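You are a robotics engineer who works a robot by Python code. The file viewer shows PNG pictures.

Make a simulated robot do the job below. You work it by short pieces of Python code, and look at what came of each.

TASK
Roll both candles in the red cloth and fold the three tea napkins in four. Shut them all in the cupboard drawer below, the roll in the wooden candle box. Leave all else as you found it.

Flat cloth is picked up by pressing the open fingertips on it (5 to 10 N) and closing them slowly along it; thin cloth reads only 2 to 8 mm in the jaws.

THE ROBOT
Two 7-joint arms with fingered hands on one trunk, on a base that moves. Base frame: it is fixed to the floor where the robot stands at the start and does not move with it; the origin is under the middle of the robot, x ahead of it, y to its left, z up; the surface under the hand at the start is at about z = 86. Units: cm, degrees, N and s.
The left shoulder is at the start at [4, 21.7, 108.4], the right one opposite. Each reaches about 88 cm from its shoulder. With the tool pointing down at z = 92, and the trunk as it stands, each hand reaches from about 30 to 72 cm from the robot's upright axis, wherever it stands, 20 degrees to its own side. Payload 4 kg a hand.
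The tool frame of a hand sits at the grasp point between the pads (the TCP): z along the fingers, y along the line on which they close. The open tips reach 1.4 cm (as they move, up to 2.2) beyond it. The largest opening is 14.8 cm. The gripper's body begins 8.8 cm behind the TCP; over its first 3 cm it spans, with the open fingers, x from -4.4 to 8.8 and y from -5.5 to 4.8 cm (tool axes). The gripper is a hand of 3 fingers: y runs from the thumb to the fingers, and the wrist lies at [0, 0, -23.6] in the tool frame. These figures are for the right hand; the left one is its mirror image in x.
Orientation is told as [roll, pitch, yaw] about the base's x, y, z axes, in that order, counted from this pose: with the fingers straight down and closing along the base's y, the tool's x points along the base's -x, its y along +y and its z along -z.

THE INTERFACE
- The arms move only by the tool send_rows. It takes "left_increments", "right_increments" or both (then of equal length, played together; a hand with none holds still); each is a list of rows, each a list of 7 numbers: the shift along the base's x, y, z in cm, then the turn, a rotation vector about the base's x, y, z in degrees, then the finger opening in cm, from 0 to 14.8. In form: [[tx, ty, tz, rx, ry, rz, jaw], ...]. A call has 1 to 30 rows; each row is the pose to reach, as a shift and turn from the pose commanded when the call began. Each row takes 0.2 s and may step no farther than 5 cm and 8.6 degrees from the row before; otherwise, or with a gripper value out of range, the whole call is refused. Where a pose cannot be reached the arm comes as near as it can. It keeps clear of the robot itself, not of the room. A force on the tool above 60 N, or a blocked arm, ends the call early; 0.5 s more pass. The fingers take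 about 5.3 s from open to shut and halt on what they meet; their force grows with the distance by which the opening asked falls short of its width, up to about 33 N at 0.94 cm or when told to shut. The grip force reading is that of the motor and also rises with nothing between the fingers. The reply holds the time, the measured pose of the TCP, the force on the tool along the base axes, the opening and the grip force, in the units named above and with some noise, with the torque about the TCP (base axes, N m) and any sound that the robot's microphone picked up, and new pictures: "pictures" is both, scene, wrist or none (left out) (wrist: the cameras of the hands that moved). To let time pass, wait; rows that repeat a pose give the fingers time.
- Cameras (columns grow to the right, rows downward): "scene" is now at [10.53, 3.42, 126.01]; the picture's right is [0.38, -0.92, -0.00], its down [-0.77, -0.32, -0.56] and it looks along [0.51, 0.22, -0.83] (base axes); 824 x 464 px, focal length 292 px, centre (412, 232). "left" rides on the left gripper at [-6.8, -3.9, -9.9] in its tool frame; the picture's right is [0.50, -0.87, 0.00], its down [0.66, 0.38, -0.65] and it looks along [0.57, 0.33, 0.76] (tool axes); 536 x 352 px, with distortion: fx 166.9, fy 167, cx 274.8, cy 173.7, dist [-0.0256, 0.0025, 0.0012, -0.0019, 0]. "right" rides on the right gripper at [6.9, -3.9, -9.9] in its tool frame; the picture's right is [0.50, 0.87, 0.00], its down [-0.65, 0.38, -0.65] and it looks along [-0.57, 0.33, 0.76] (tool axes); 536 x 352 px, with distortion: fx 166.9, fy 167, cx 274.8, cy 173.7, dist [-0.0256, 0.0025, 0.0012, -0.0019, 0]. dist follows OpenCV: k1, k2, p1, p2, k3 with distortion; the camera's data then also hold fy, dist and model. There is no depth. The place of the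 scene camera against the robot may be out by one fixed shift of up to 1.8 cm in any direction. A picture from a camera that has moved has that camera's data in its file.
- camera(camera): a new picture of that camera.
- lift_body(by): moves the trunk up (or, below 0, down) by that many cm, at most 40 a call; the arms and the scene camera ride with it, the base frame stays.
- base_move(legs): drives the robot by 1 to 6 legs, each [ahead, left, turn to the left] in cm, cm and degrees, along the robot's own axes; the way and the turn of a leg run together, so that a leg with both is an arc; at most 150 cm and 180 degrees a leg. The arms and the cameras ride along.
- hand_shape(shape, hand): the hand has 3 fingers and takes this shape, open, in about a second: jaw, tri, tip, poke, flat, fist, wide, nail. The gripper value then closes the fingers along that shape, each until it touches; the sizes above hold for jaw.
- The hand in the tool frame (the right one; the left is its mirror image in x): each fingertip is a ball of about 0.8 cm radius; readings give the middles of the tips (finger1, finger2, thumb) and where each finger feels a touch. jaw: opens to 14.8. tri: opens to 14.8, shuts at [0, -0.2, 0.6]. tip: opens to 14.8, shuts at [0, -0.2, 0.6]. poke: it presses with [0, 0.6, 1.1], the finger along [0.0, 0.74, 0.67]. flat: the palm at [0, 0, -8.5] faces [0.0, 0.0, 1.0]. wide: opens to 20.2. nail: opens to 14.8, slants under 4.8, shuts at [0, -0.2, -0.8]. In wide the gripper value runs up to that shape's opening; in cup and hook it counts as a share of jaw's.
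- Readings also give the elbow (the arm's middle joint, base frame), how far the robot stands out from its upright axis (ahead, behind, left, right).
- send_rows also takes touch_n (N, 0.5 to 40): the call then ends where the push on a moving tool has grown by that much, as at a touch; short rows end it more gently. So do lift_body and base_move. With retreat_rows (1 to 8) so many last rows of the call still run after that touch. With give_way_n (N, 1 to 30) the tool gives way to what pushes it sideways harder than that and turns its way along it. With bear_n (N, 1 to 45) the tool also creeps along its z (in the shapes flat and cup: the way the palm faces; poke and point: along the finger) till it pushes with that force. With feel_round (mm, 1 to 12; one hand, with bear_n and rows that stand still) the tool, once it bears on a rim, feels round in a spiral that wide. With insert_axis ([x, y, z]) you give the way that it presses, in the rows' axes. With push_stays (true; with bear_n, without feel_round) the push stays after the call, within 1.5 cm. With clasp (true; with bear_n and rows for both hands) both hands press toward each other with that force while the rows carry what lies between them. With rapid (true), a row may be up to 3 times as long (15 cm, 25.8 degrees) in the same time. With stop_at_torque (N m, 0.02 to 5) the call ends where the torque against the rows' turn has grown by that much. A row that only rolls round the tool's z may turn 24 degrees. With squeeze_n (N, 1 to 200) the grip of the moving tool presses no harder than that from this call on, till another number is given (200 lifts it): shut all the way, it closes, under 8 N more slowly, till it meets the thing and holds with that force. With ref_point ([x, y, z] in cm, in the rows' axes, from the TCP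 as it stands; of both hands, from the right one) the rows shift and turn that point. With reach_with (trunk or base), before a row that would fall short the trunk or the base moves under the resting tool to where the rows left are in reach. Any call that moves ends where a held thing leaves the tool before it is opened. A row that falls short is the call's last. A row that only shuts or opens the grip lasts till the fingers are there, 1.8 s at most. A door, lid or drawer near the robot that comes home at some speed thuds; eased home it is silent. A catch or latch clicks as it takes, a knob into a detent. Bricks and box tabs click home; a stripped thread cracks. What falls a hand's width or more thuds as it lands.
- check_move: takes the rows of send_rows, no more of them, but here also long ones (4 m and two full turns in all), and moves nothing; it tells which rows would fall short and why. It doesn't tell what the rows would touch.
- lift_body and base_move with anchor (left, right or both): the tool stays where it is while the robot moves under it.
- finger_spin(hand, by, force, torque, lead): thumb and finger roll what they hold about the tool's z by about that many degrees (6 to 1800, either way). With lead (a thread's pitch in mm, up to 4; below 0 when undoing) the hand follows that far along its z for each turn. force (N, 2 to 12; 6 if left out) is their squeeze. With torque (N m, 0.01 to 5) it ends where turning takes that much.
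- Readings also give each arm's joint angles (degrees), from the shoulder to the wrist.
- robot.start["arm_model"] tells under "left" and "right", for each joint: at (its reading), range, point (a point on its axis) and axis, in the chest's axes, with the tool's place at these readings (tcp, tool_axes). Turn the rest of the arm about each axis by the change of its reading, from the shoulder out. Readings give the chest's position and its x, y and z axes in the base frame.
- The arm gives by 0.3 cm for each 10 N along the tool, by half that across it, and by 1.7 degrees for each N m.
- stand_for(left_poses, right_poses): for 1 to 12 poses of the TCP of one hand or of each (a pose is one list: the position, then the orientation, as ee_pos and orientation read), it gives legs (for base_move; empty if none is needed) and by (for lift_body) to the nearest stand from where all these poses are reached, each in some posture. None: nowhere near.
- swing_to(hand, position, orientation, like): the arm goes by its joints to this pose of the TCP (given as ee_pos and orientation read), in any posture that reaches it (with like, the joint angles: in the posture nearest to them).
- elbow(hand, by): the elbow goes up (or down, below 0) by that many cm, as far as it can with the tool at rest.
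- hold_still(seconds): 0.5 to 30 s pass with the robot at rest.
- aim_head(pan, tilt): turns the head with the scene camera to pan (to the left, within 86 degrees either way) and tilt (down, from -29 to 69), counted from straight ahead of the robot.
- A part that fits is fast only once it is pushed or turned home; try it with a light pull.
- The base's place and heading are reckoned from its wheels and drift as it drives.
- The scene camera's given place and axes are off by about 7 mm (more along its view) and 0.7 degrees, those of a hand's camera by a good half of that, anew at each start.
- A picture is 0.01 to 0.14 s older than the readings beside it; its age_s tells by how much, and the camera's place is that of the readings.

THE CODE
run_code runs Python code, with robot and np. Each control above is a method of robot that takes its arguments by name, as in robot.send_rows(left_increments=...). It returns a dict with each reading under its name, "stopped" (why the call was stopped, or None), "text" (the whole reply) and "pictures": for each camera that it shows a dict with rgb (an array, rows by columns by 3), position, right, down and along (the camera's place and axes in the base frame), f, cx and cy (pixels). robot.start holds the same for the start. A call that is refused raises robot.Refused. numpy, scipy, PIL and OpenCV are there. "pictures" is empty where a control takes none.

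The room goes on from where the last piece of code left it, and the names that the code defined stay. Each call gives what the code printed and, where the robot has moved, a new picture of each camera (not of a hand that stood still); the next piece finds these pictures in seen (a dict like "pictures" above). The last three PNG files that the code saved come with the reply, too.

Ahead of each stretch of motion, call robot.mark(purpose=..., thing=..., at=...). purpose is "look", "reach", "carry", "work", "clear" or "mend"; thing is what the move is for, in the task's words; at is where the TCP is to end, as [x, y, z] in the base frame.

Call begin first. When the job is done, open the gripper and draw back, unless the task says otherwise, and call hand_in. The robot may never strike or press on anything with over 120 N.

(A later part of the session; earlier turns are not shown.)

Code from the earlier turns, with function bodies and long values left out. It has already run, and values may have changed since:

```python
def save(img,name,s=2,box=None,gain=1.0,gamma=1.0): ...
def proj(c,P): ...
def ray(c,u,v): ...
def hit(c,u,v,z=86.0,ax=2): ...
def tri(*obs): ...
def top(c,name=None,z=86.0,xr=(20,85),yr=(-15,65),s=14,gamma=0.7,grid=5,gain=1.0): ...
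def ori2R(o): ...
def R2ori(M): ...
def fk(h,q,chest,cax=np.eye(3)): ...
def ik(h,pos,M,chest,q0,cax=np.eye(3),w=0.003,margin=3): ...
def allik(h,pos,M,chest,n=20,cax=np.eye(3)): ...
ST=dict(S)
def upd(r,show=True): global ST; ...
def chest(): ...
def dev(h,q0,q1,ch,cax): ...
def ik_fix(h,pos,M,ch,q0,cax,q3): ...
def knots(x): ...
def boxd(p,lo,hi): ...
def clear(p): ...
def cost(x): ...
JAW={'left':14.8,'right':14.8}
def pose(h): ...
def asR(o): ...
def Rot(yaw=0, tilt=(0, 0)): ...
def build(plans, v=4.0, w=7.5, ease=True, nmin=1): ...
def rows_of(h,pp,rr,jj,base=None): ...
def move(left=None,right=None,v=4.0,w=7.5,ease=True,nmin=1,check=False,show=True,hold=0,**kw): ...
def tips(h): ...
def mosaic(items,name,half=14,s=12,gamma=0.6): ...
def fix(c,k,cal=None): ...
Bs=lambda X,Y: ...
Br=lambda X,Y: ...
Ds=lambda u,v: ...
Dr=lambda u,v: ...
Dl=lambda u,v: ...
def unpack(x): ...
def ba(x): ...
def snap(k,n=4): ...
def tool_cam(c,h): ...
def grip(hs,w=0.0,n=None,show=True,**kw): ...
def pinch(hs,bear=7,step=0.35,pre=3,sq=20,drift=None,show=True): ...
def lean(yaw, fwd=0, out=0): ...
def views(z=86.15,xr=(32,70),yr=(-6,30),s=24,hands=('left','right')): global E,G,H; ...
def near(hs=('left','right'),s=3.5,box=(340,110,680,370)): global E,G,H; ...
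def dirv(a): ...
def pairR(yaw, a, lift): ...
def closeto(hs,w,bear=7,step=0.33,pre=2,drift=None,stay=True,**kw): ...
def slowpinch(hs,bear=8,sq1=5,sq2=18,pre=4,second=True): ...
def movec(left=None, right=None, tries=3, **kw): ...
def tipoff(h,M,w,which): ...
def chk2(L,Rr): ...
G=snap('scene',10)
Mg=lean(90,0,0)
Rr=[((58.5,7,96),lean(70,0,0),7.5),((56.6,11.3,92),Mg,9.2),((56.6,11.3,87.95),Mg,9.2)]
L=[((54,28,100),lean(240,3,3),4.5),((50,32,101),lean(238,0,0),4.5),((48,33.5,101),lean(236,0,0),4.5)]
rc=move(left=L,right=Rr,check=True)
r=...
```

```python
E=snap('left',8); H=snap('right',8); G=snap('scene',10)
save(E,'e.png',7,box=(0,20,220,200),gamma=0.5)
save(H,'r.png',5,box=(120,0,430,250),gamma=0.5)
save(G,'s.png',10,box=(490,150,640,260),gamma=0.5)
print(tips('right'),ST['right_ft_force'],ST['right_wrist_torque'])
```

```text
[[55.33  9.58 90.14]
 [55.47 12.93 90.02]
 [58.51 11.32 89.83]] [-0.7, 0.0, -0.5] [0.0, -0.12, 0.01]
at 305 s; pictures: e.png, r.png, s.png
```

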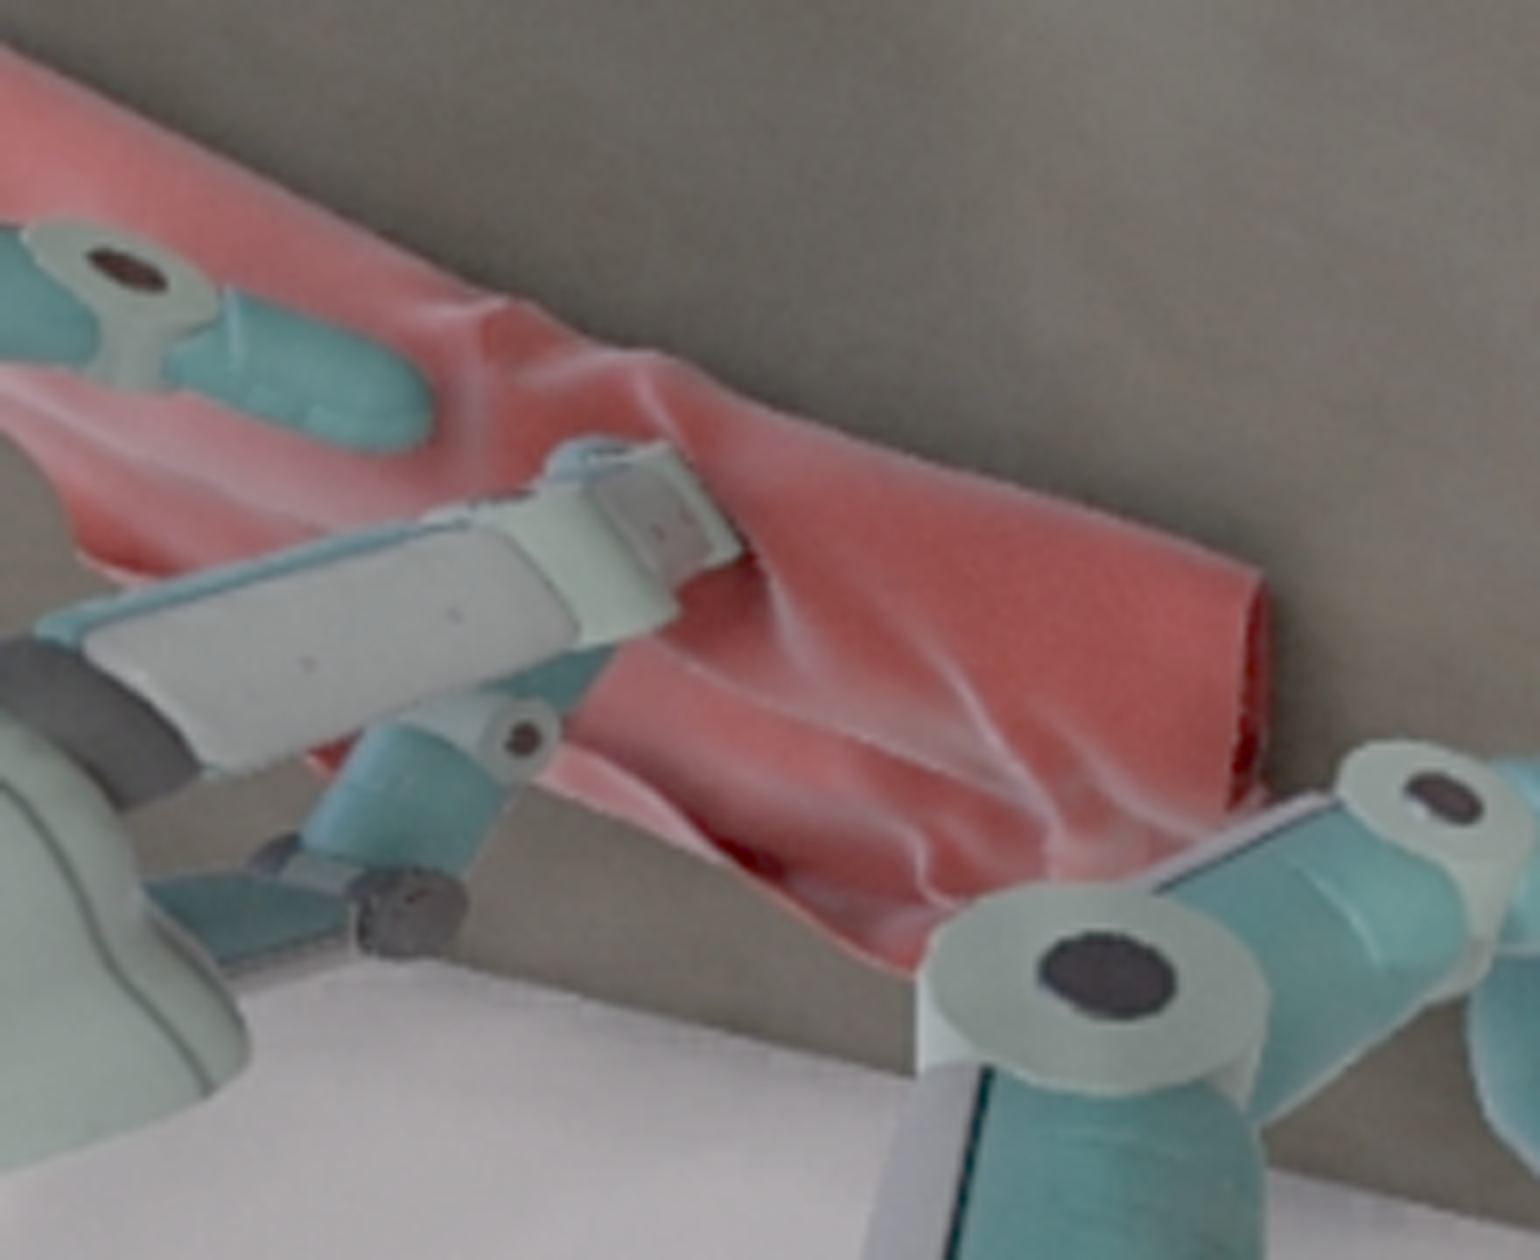

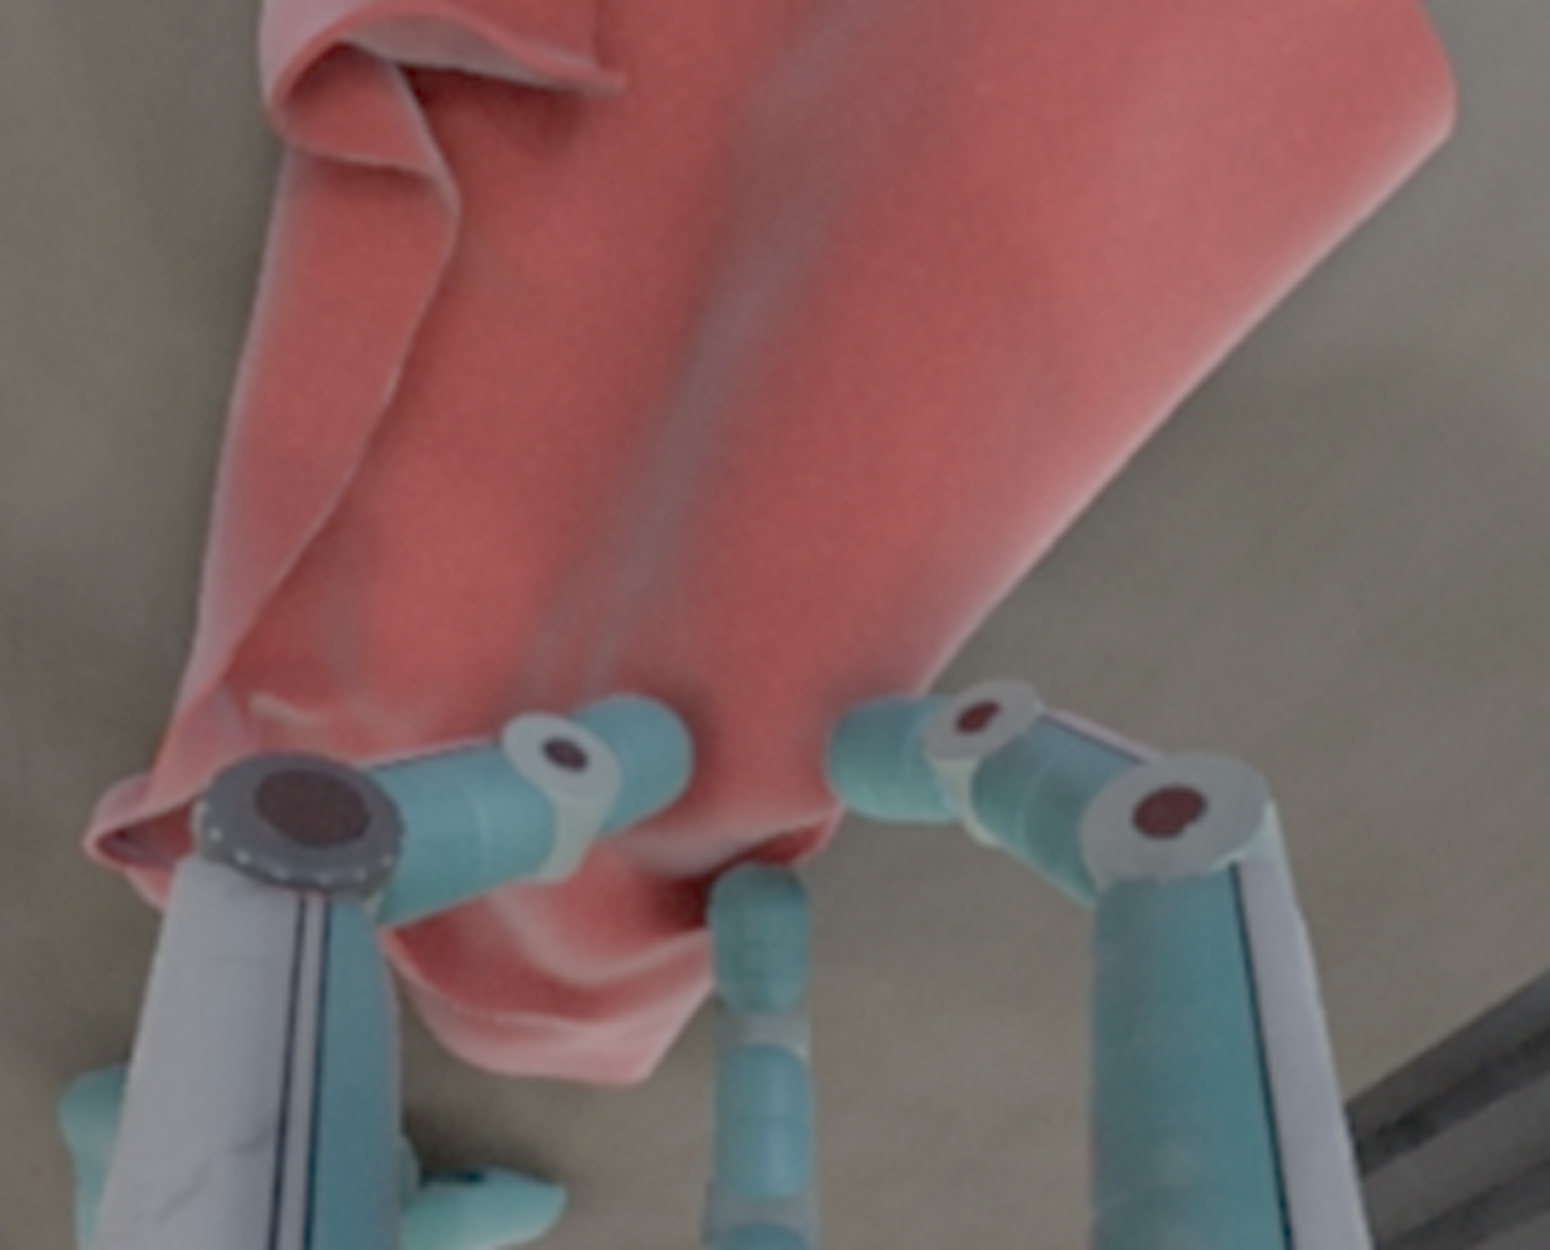

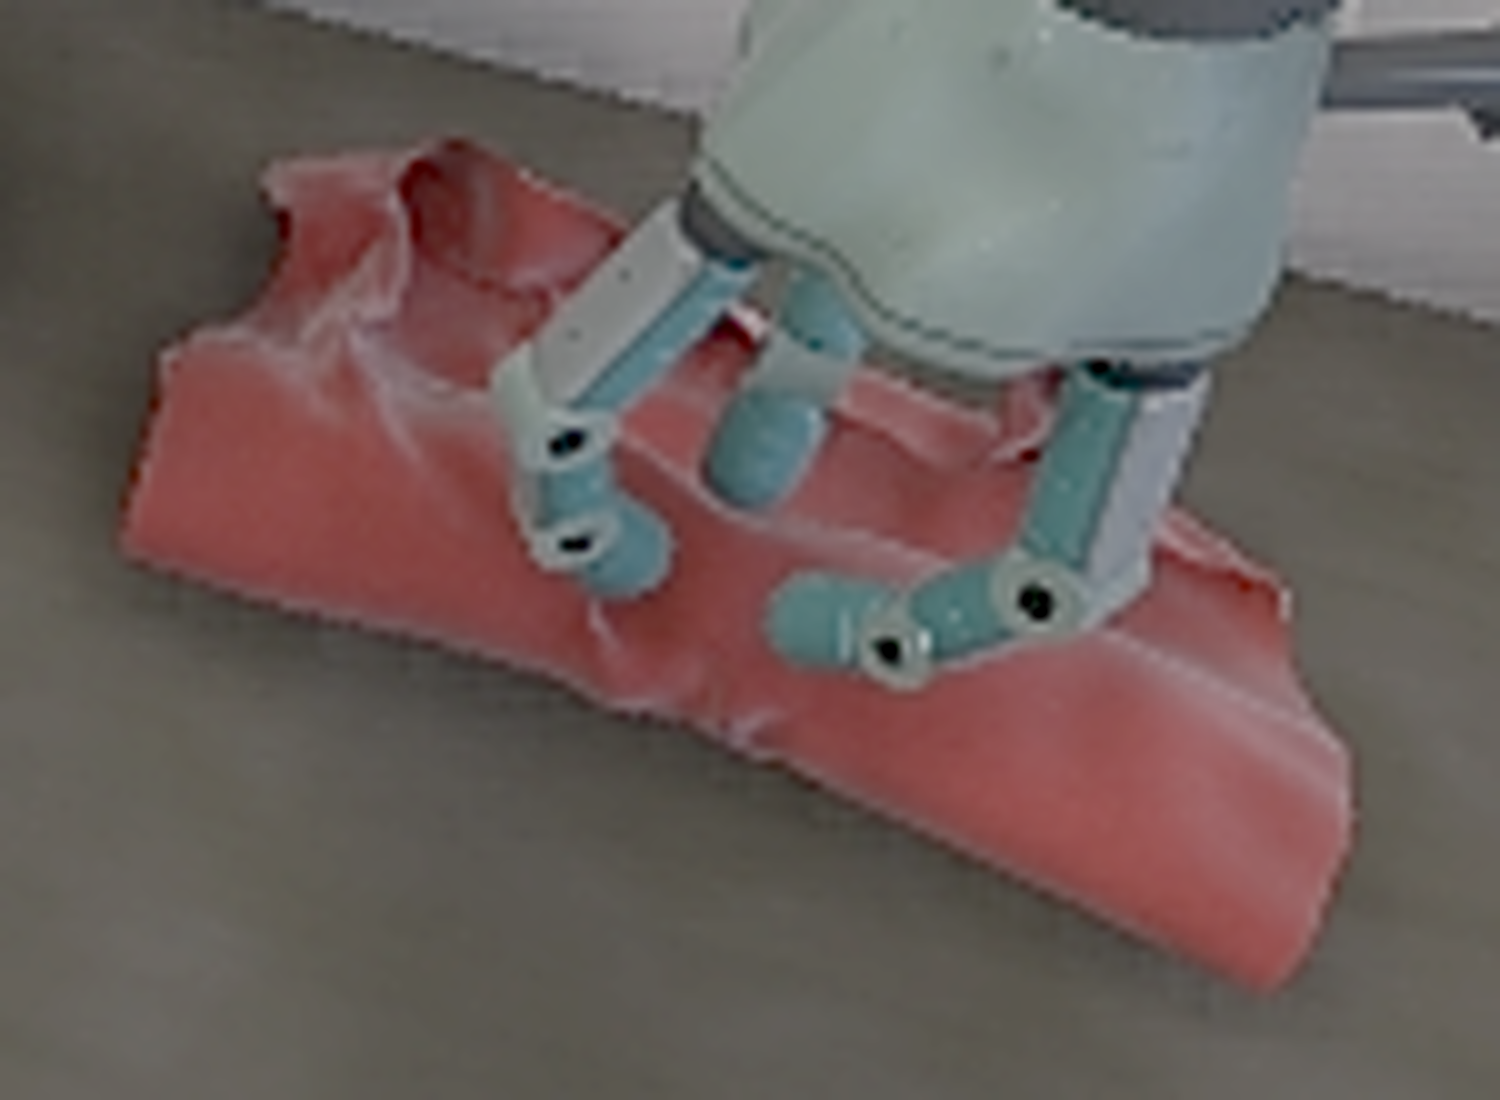

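```python
save(E,'e.png',9,box=(260,0,410,150),gamma=0.55)
save(G,'s.png',12,box=(360,170,445,255),gamma=0.55)
save(E,'e2.png',9,box=(190,105,310,215),gamma=0.55)
```

```text
at 305 s; pictures: e.png, s.png, e2.png
```

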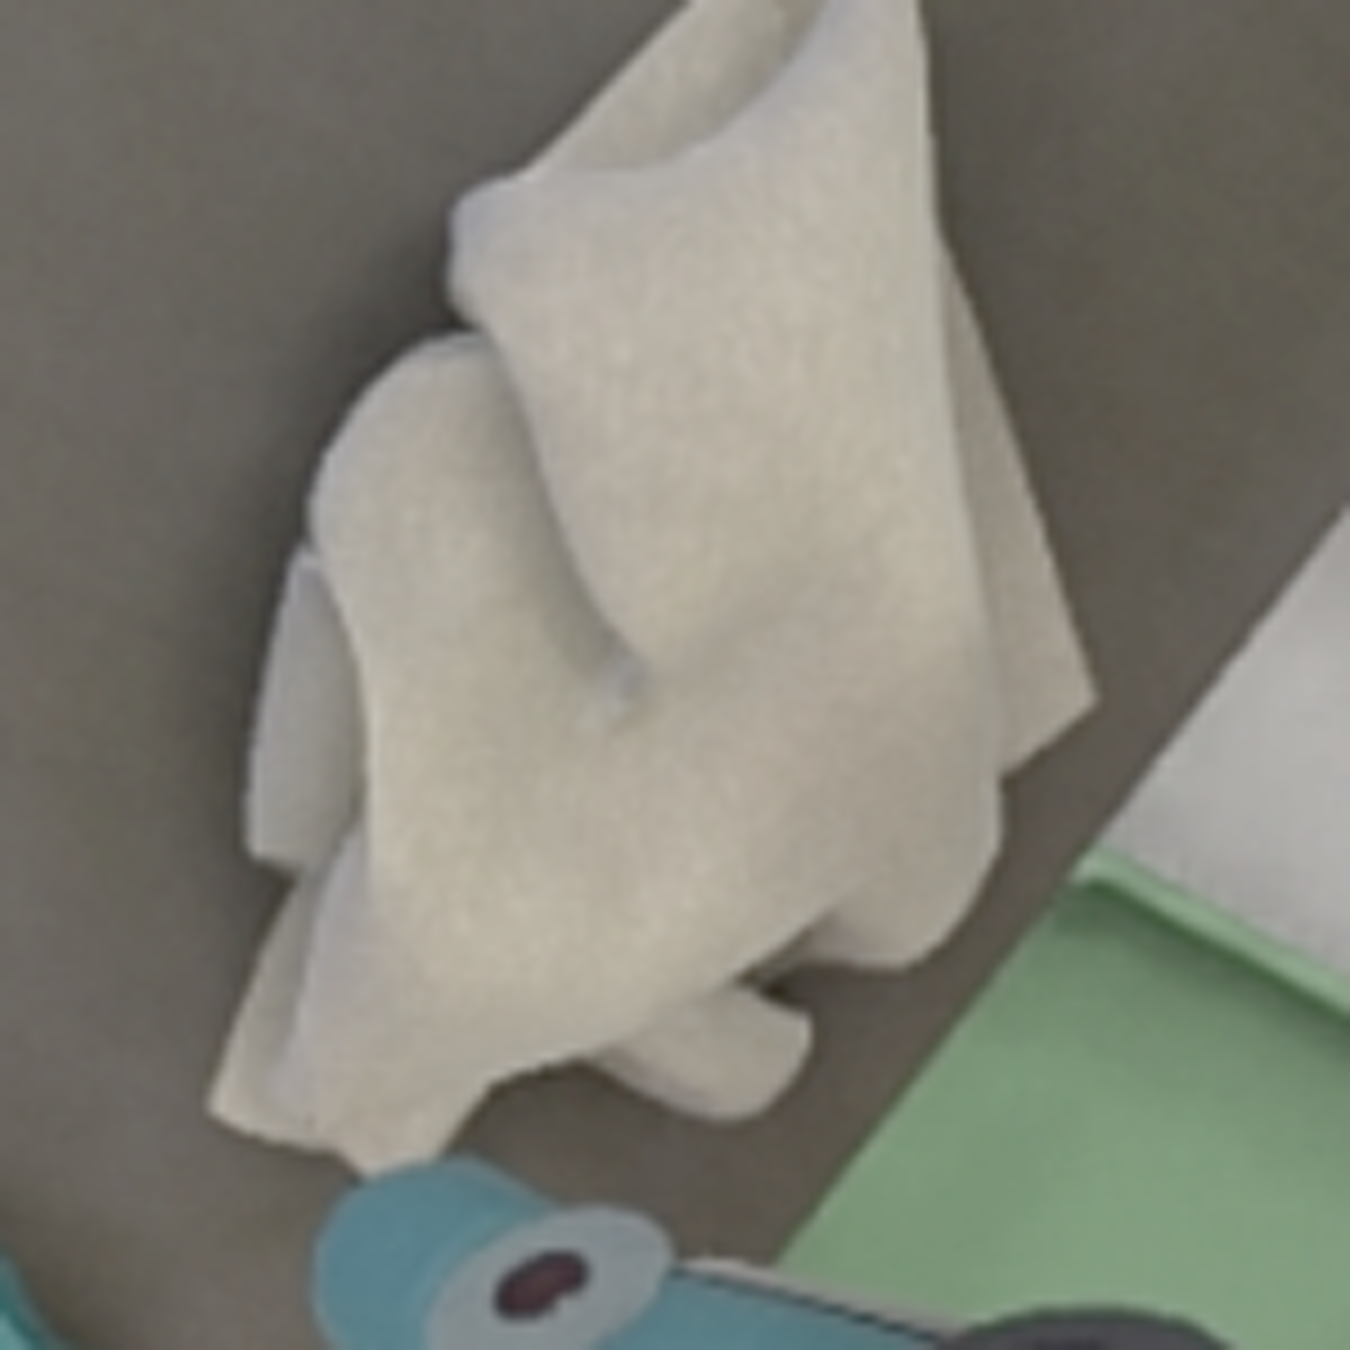

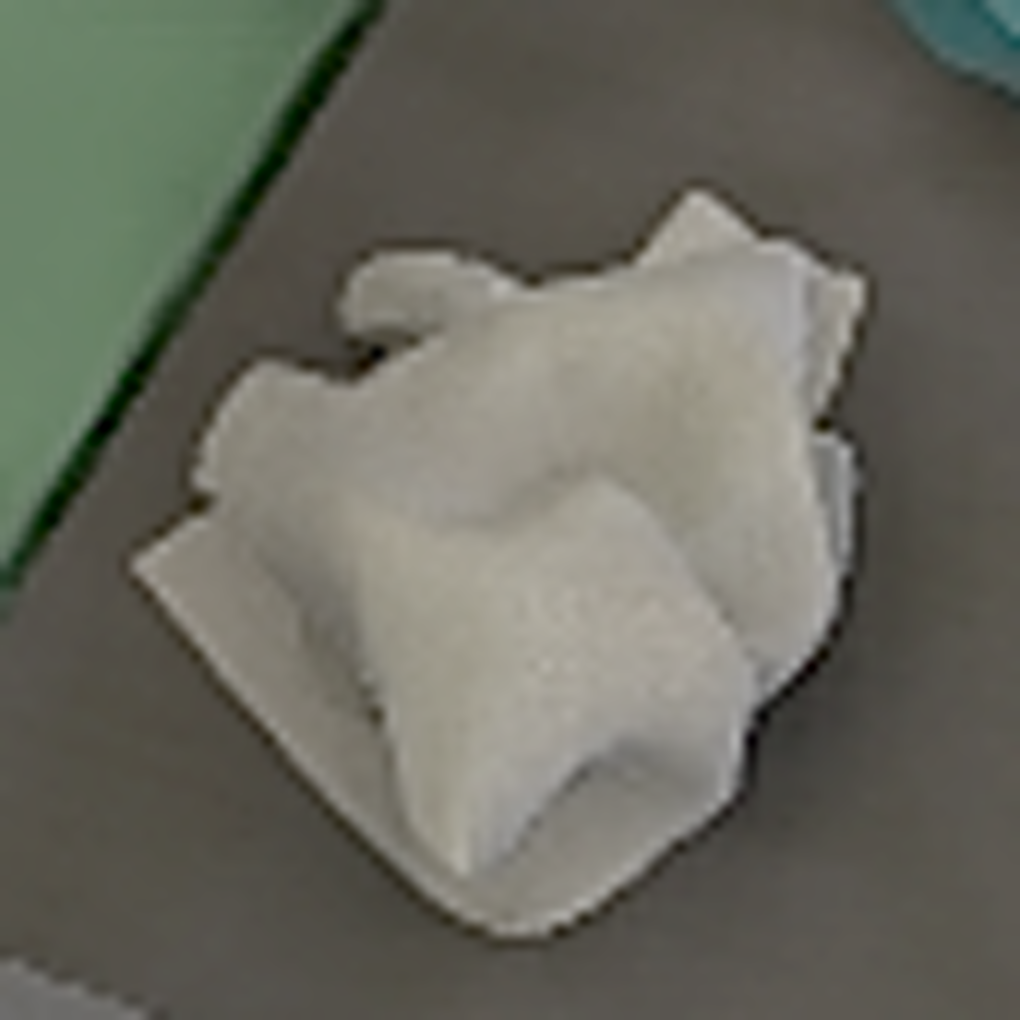

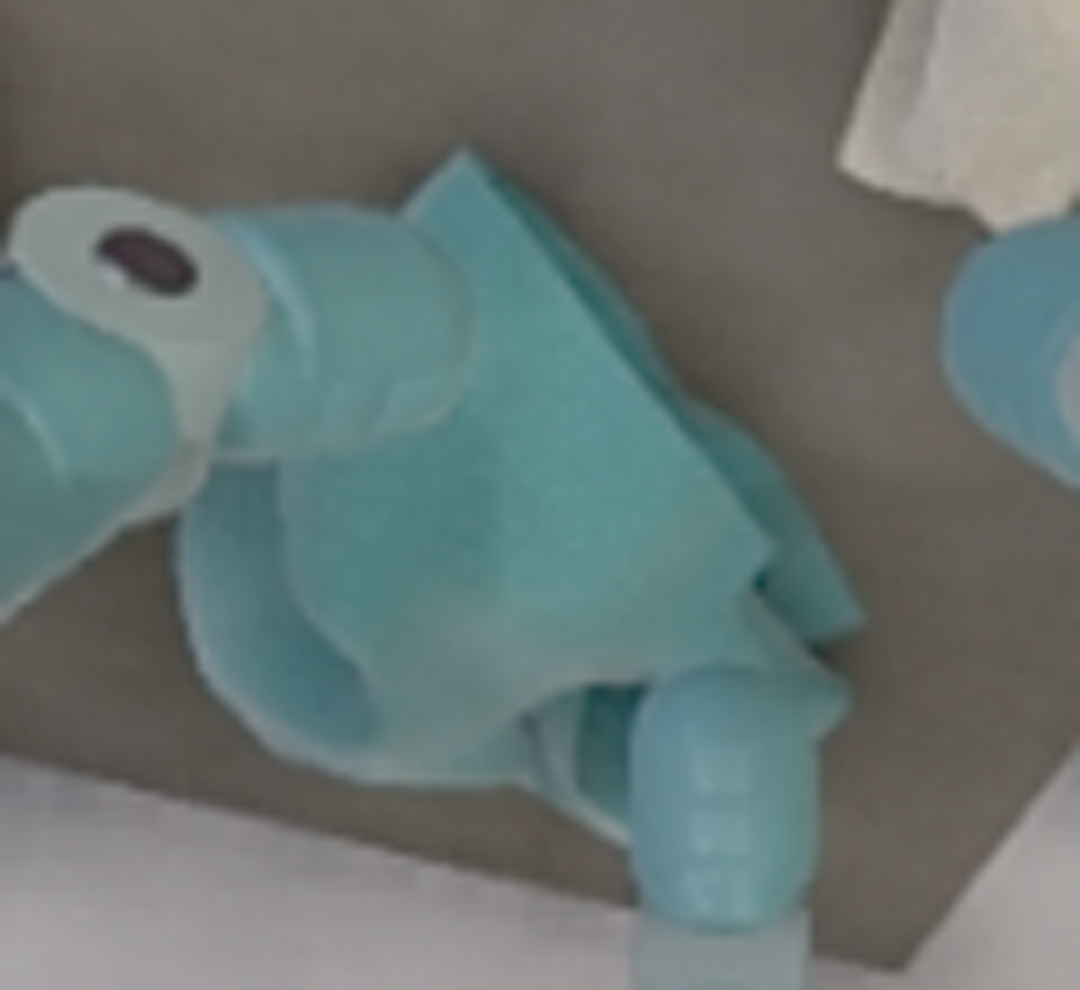

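```python
f=lambda t:(t[0].round(1),t[1].round(2))
print('C1',f(tri((E,1098/9+260,698/9),(G,132/12+360,568/12+170))))
print('C2',f(tri((E,208/9+260,1108/9),(G,866/12+360,282/12+170))))
print('C3',f(tri((E,385/9+260,1195/9),(G,697/12+360,188/12+170))))
print('lobe',f(tri((E,810/9+260,1025/9),(G,340/12+360,310/12+170))))
print('valley',f(tri((E,630/9+260,680/9),(G,545/12+360,500/12+170))))
print('T1',f(tri((E,465/9+190,148/9+105),(G,486/4+340,336/4+110))))
print('T2',f(tri((E,775/9+190,548/9+105),(G,388/4+340,216/4+110))))
print('T3',f(tri((E,865/9+190,620/9+105),(G,349/4+340,206/4+110))))
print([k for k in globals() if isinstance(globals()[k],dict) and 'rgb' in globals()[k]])
```

```text
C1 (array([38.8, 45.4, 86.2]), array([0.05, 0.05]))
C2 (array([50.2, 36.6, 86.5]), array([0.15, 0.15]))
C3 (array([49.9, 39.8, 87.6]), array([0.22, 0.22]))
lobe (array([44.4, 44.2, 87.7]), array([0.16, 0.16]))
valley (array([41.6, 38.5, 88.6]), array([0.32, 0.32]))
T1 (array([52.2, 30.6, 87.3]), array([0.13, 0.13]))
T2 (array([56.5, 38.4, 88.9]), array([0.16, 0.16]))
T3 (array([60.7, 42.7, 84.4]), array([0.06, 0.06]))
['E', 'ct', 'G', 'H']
at 305 s; pictures: none, as the robot has not moved
```

```python
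robot.mark(purpose="reach",thing="beige napkin",at=[46.3,38.6,89.3])
L=[((47.0,37,97),lean(236,0,0),5.5),((46.3,38.6,93.5),lean(236,0,0),6.0),((46.3,38.6,89.3),lean(236,0,0),6.0)]
Rr=[((56.3,11.3,93.5),lean(90,0,0),5.0),((52,5,100),lean(105,0,-8),5.0),((48,0,103),lean(118,0,-16),5.0)]
rc=move(left=L,right=Rr,check=True)
if 'every row' in rc['text']:
    r=move(left=L,right=Rr,v=3,squeeze_n=18)
near()
```

```text
8 rows: every row is in reach
left fingertips at the last pose, as now bent (base frame): [[46.0, 35.5, 88.7], [48.9, 39.9, 88.7], [43.8, 40.3, 88.7]]
right fingertips at the last pose, as now bent (base frame): [[47.9, -1.9, 102.0], [46.3, 1.2, 102.9], [49.8, 1.0, 102.9]]
t=308.1 stop=None
  l p=[46.24, 38.55, 89.35] o=[-0.1, 0.0, -124.0] F=[0.3, -0.4, 0.5] w=5.9 g=0.0 q=[90, 39, -99, 106, 117, -97, 58]
  r p=[47.95, -0.05, 103.0] o=[-8.7, -13.7, 119.0] F=[-0.1, 0.3, -0.6] w=4.9 g=0.1 q=[113, 49, -107, 108, -92, 84, 5]
   ["left joints allow a turn about the tool's z of: [260.0, -130.0]", "right joints allow a turn about the tool's z of: [170.0, -170.0]"]
at 308 s; pictures: scene, right, left, h.png, s.png
```

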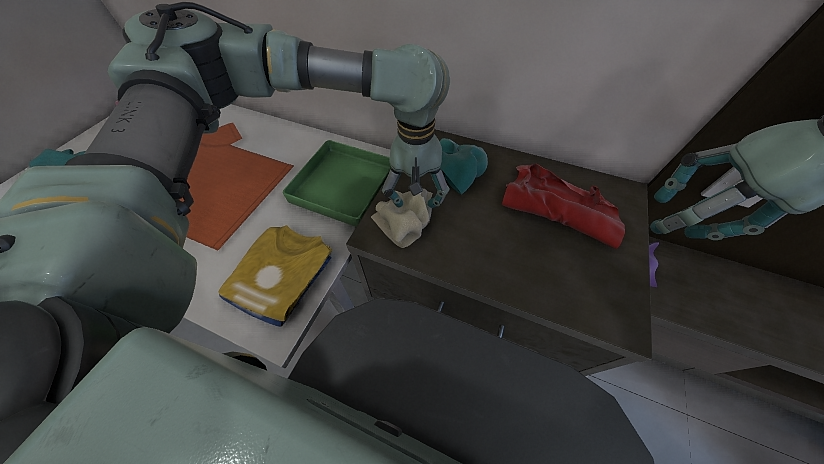

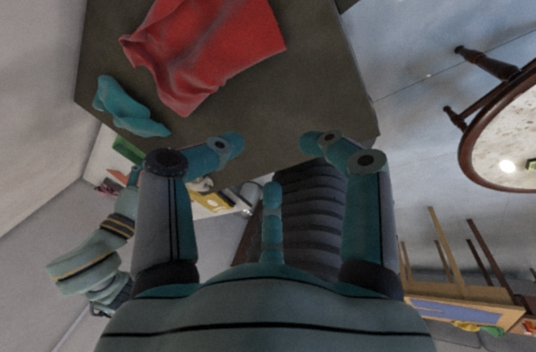

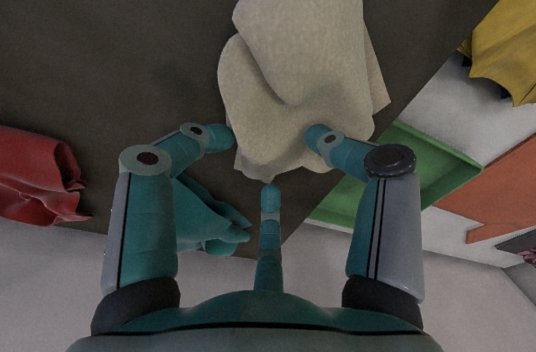

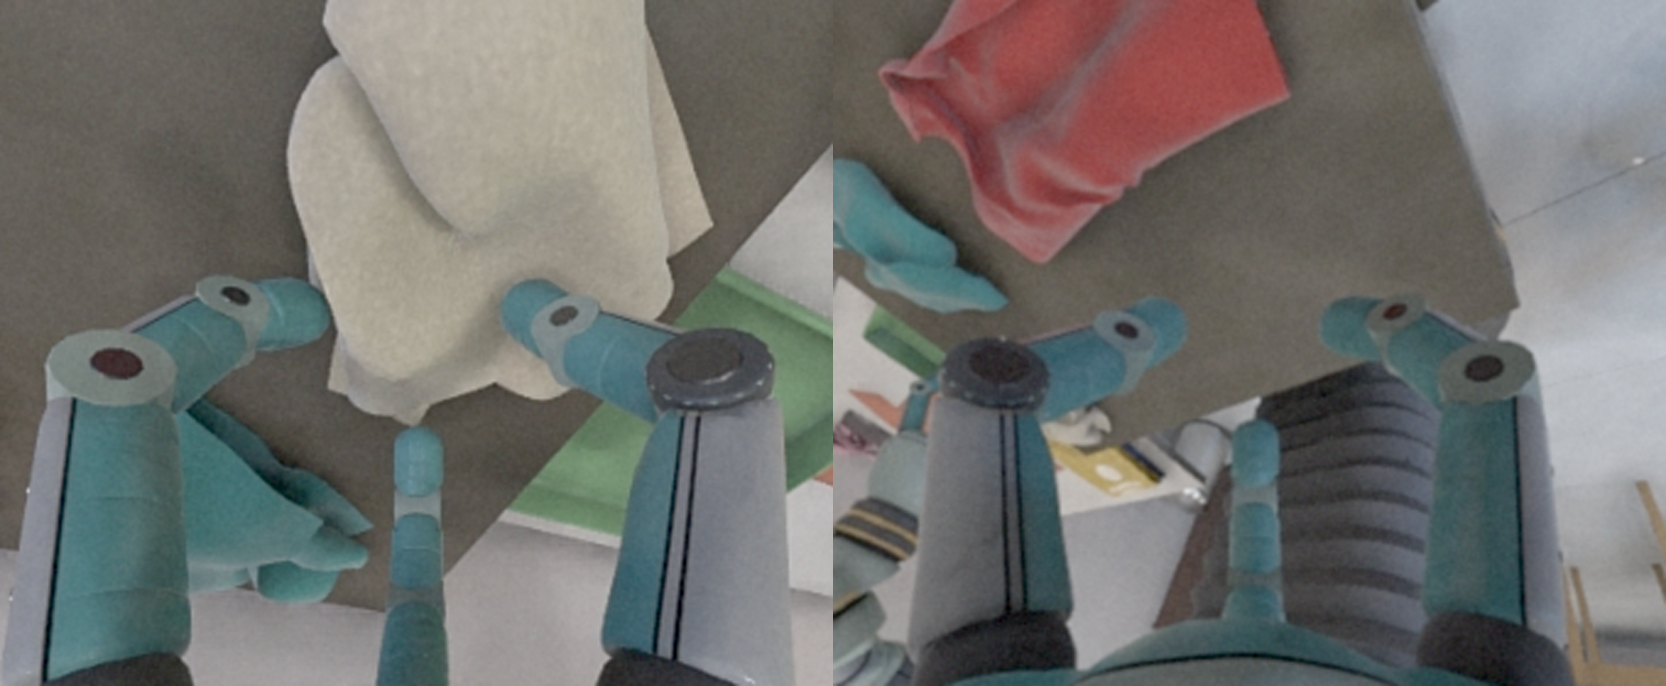

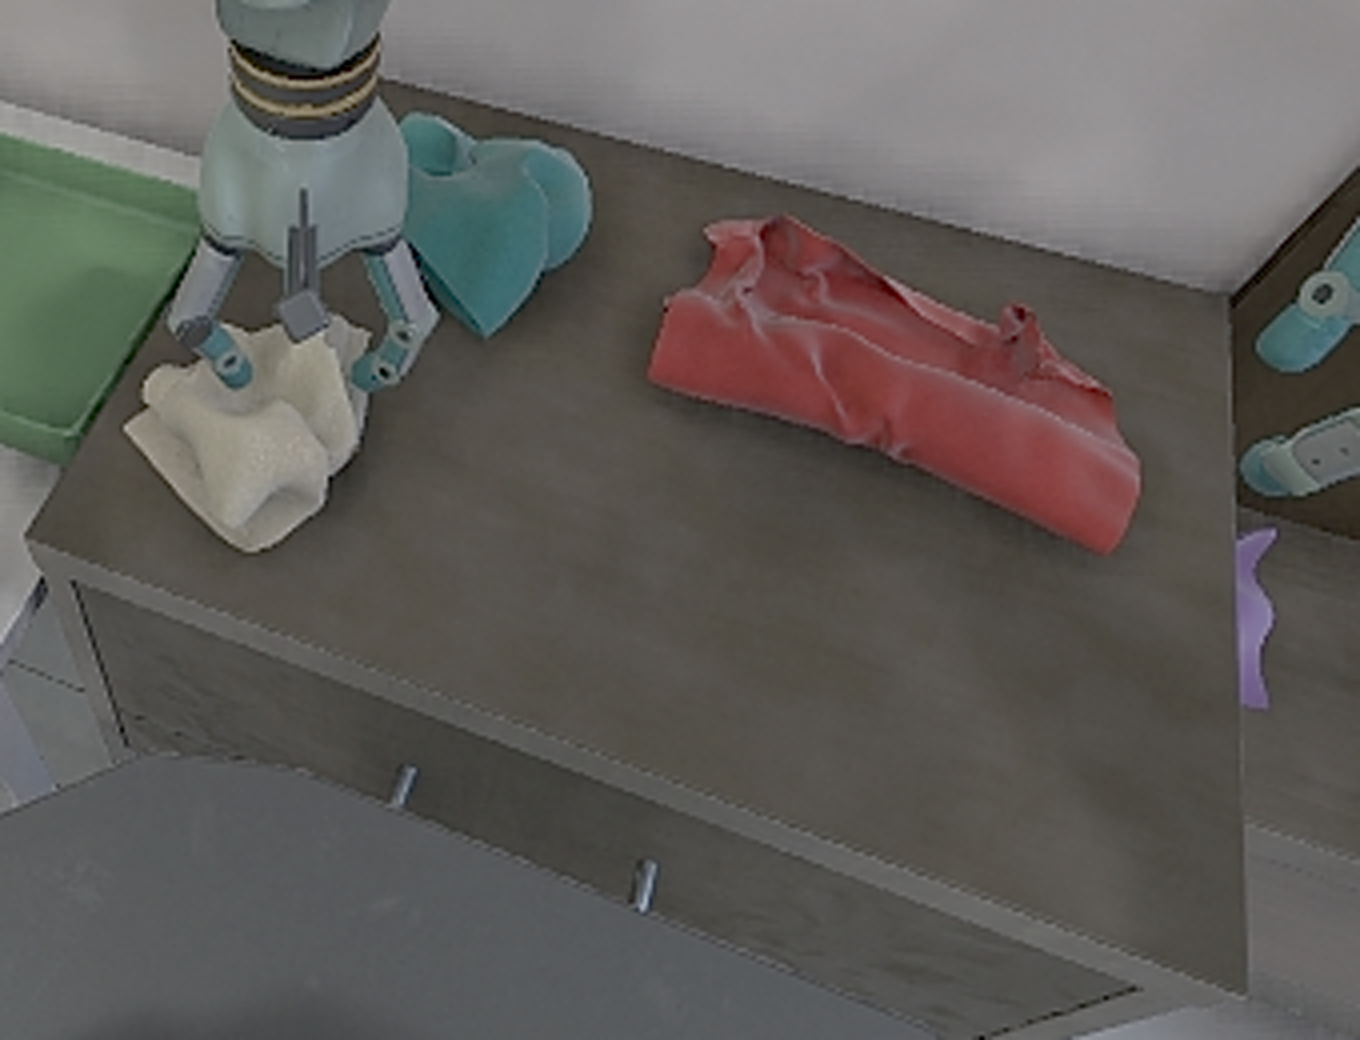

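```python
r=robot.send_rows(left_increments=[[0,0,-0.5,0,0,0,6.0],[0,0,-0.5,0,0,0,0]]+[[0,0,-0.5,0,0,0,0]]*2,squeeze_n=14); JAW['left']=0; upd(r); print(tips('left'))
robot.mark(purpose="carry",thing="beige napkin: let it hang to find its corners",at=[43,20,118])
L=[((46.0,38.0,95),lean(238,0,2),0),((45,33,108),lean(248,0,12),0),((43,20,118),lean(260,0,30),0)]
Rr=[((47,-2,103),lean(125,0,-24),5.0),((45,-4,103),lean(138,0,-40),5.0),((44,-5,102),lean(150,0,-60),5.0)]
rc=move(left=L,right=Rr,check=True)
if 'every row' in rc['text'] and ST['left_gripper_force']>8:
    r=movec(left=L,right=Rr,v=3.5)
    r=upd(robot.hold_still(seconds=1.0),False)
E=snap('left',2); H=snap('right',2); G=snap('scene',4)
save(G,'s.png',4,box=(380,0,720,330),gamma=0.6); save(H,'r.png',2.6,gamma=0.6); save(E,'e.png',2.2,gamma=0.6)
```

```text
t=311.6 stop=None
  l p=[46.24, 38.55, 88.77] o=[-0.1, 0.0, -124.0] F=[0.6, -0.8, 0.8] w=0.0 g=14.0 q=[89, 39, -99, 106, 116, -97, 58]
  r p=[47.96, -0.06, 102.98] o=[-8.7, -13.7, 118.9] F=[-0.3, 0.5, -0.6] w=4.9 g=0.1 q=[113, 49, -107, 108, -92, 84, 5]
[[46.3  37.59 87.97]
 [47.07 38.82 87.93]
 [45.46 38.97 88.03]]
11 rows: every row is in reach
left fingertips at the last pose, as now bent (base frame): [[43.3, 18.9, 117.8], [43.6, 20.2, 117.0], [42.1, 19.8, 117.4]]
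right fingertips at the last pose, as now bent (base frame): [[45.8, -5.9, 99.4], [40.9, -4.3, 101.5], [45.6, -3.1, 104.3]]
t=316.2 stop=None
  l p=[43.07, 20.05, 118.02] o=[3.3, -29.8, -100.7] F=[0.2, -0.3, 1.2] w=0.0 g=13.9 q=[115, 29, -88, 99, 153, -87, 83]
  r p=[44.0, -4.97, 101.99] o=[-57.7, -21.3, 162.0] F=[-1.5, 1.7, -2.0] w=4.9 g=0.0 q=[88, 78, -95, 110, -52, 60, -64]
   ["left joints allow a turn about the tool's z of: [310.0, -100.0]", "right joints allow a turn about the tool's z of: [250.0, -110.0]"]
at 317 s; pictures: scene, right, left, s.png, r.png, e.png
```

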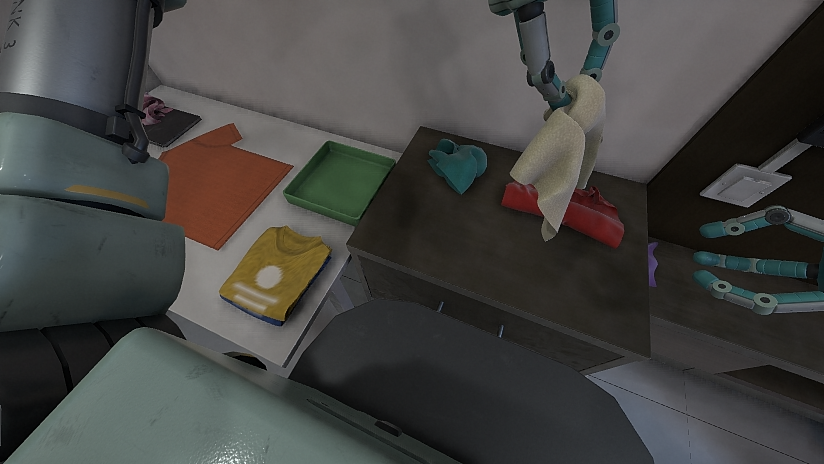

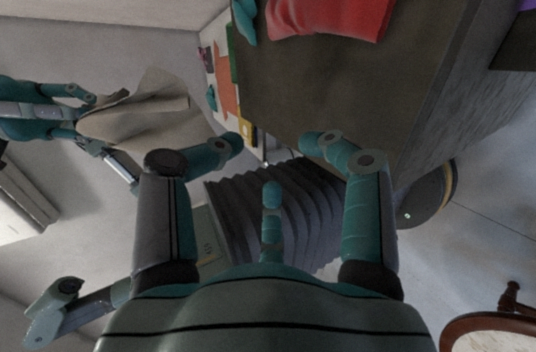

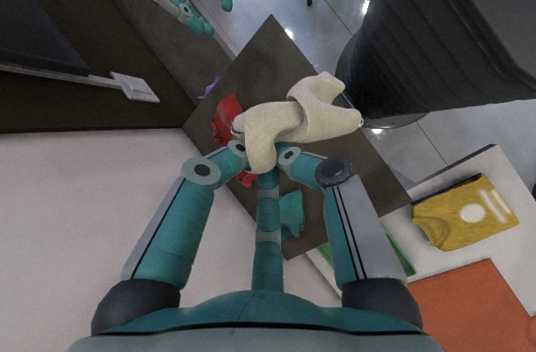

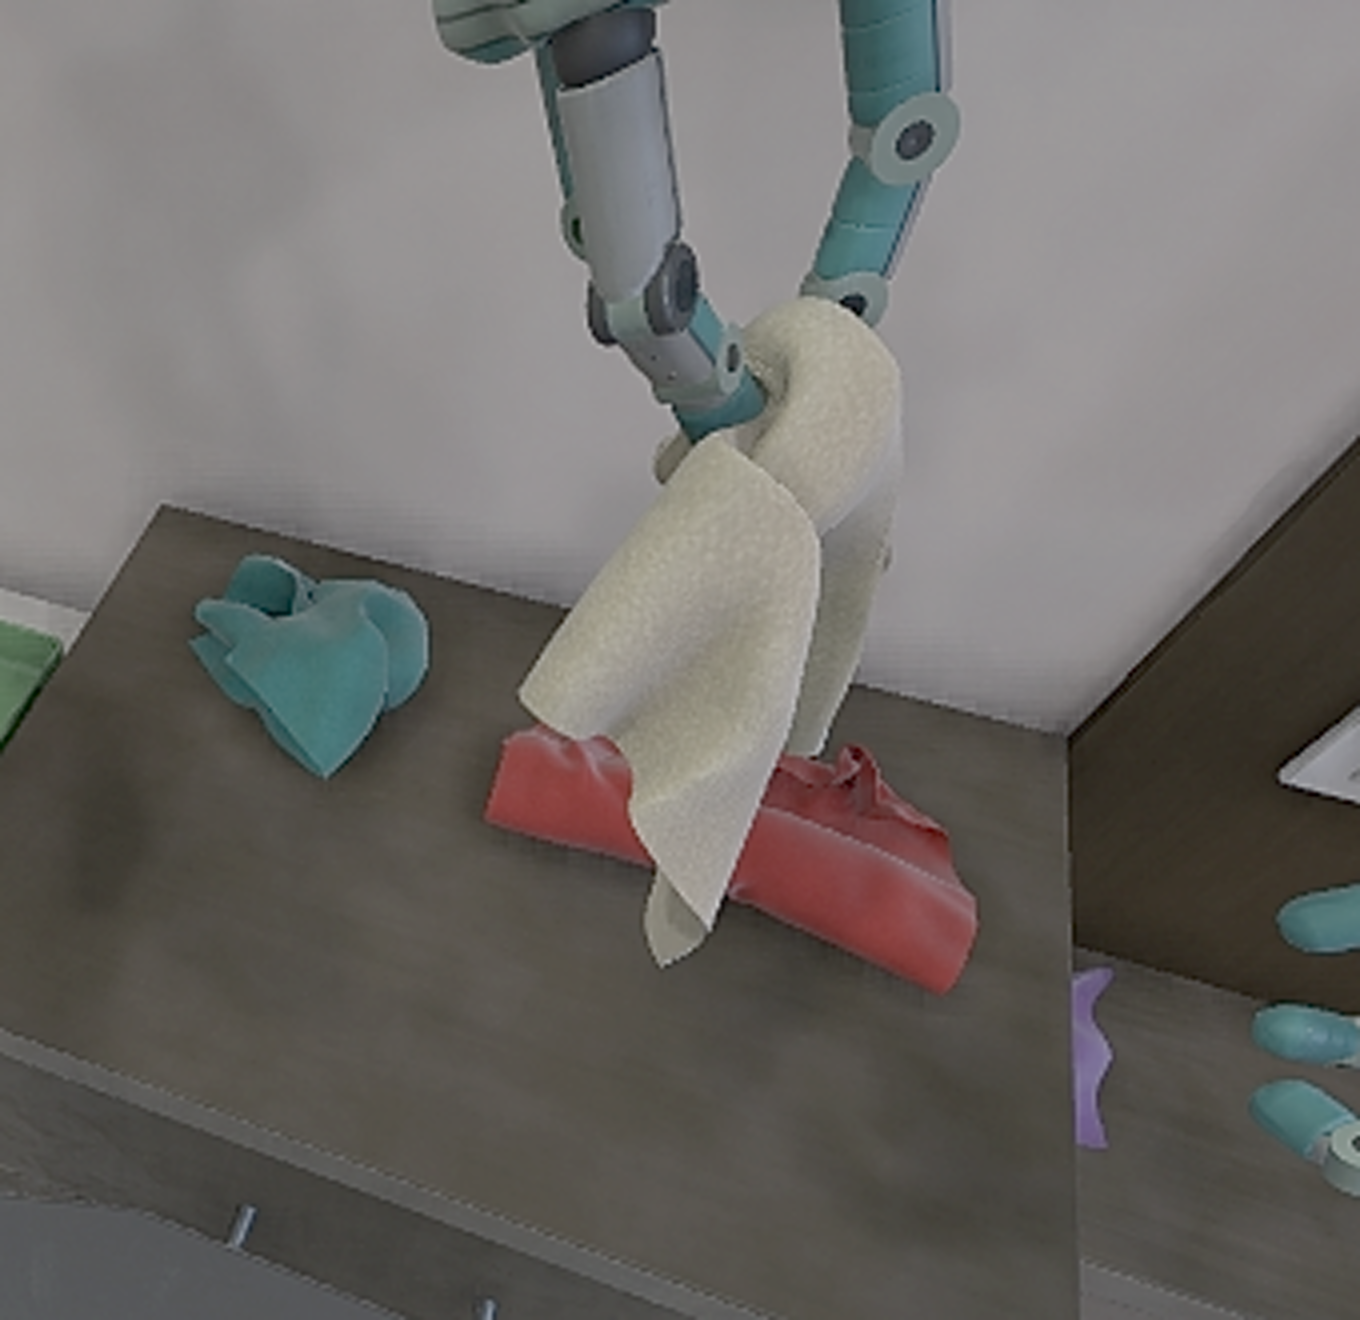

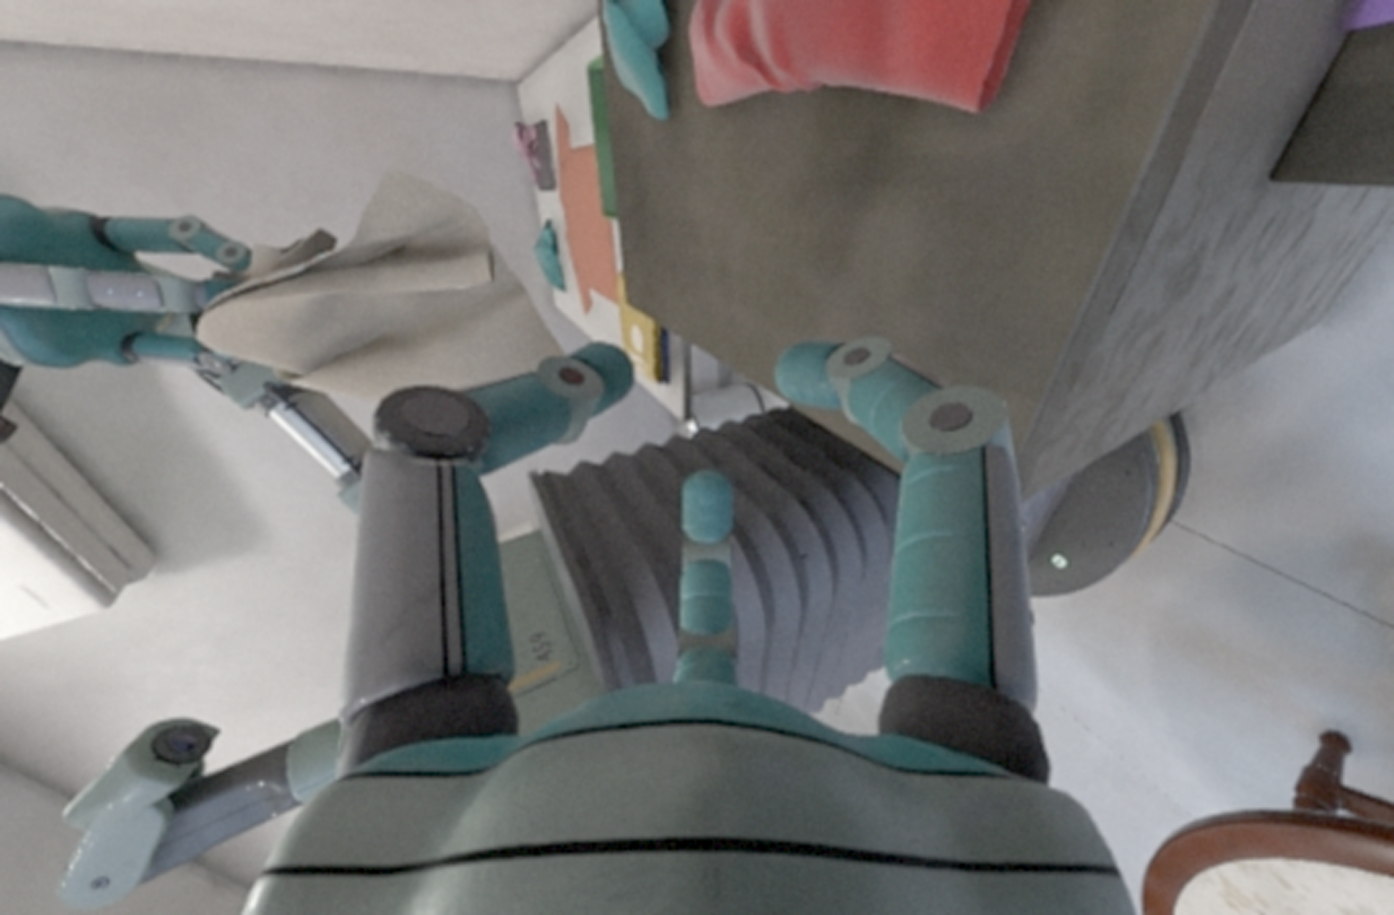

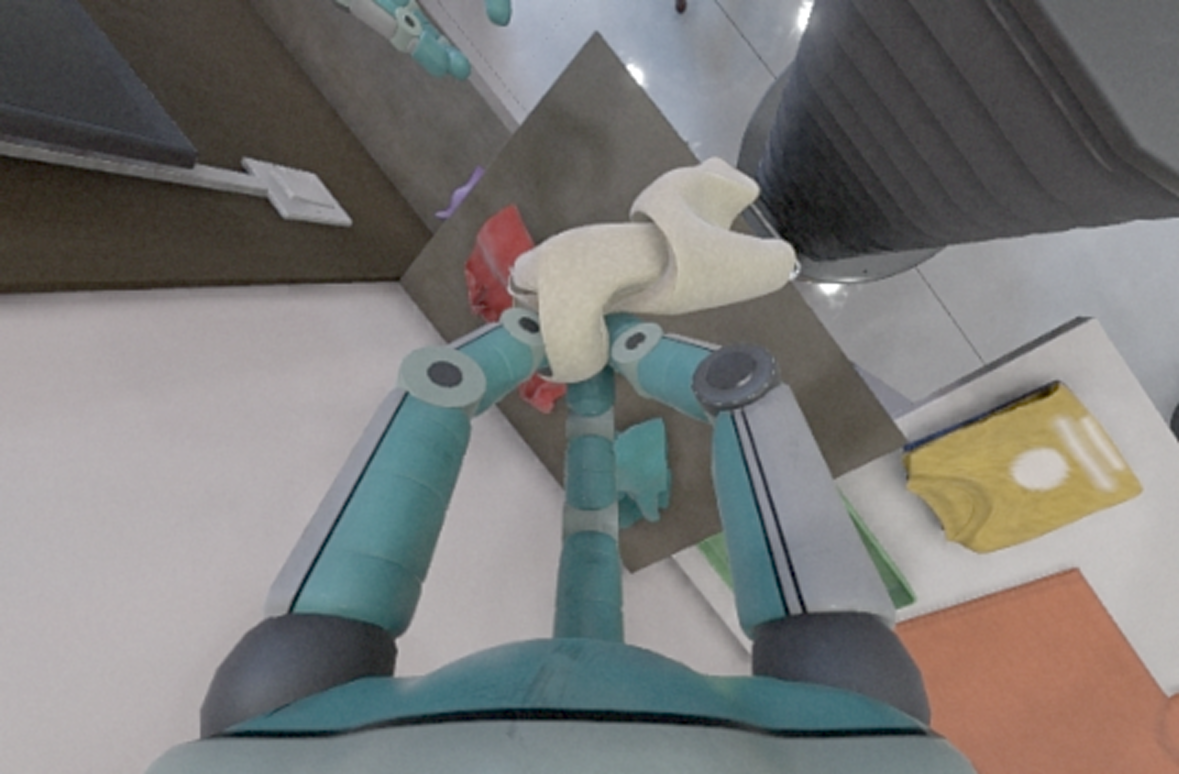

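```python
E=snap('left',8); H=snap('right',8); G=snap('scene',10)
save(G,'s.png',8,box=(490,60,630,255),gamma=0.55); save(H,'r.png',8,box=(60,50,260,190),gamma=0.55); save(E,'e.png',9,box=(215,55,385,190),gamma=0.55)
for z in (98,100,102,104,106):
    X=hit(G,661/4+380,967/4,z); print(z,X.round(1),proj(H,X).round(0),proj(E,X).round(0))
```

```text
98 [39.7 13.9 98. ] [239. 130.] [301. 102.]
100 [ 38.2  14.3 100. ] [228. 139.] [308.  96.]
102 [ 36.6  14.7 102. ] [218. 148.] [317.  89.]
104 [ 35.  15. 104.] [208. 157.] [327.  80.]
106 [ 33.5  15.4 106. ] [199. 166.] [340.  69.]
at 317 s; pictures: s.png, r.png, e.png
```

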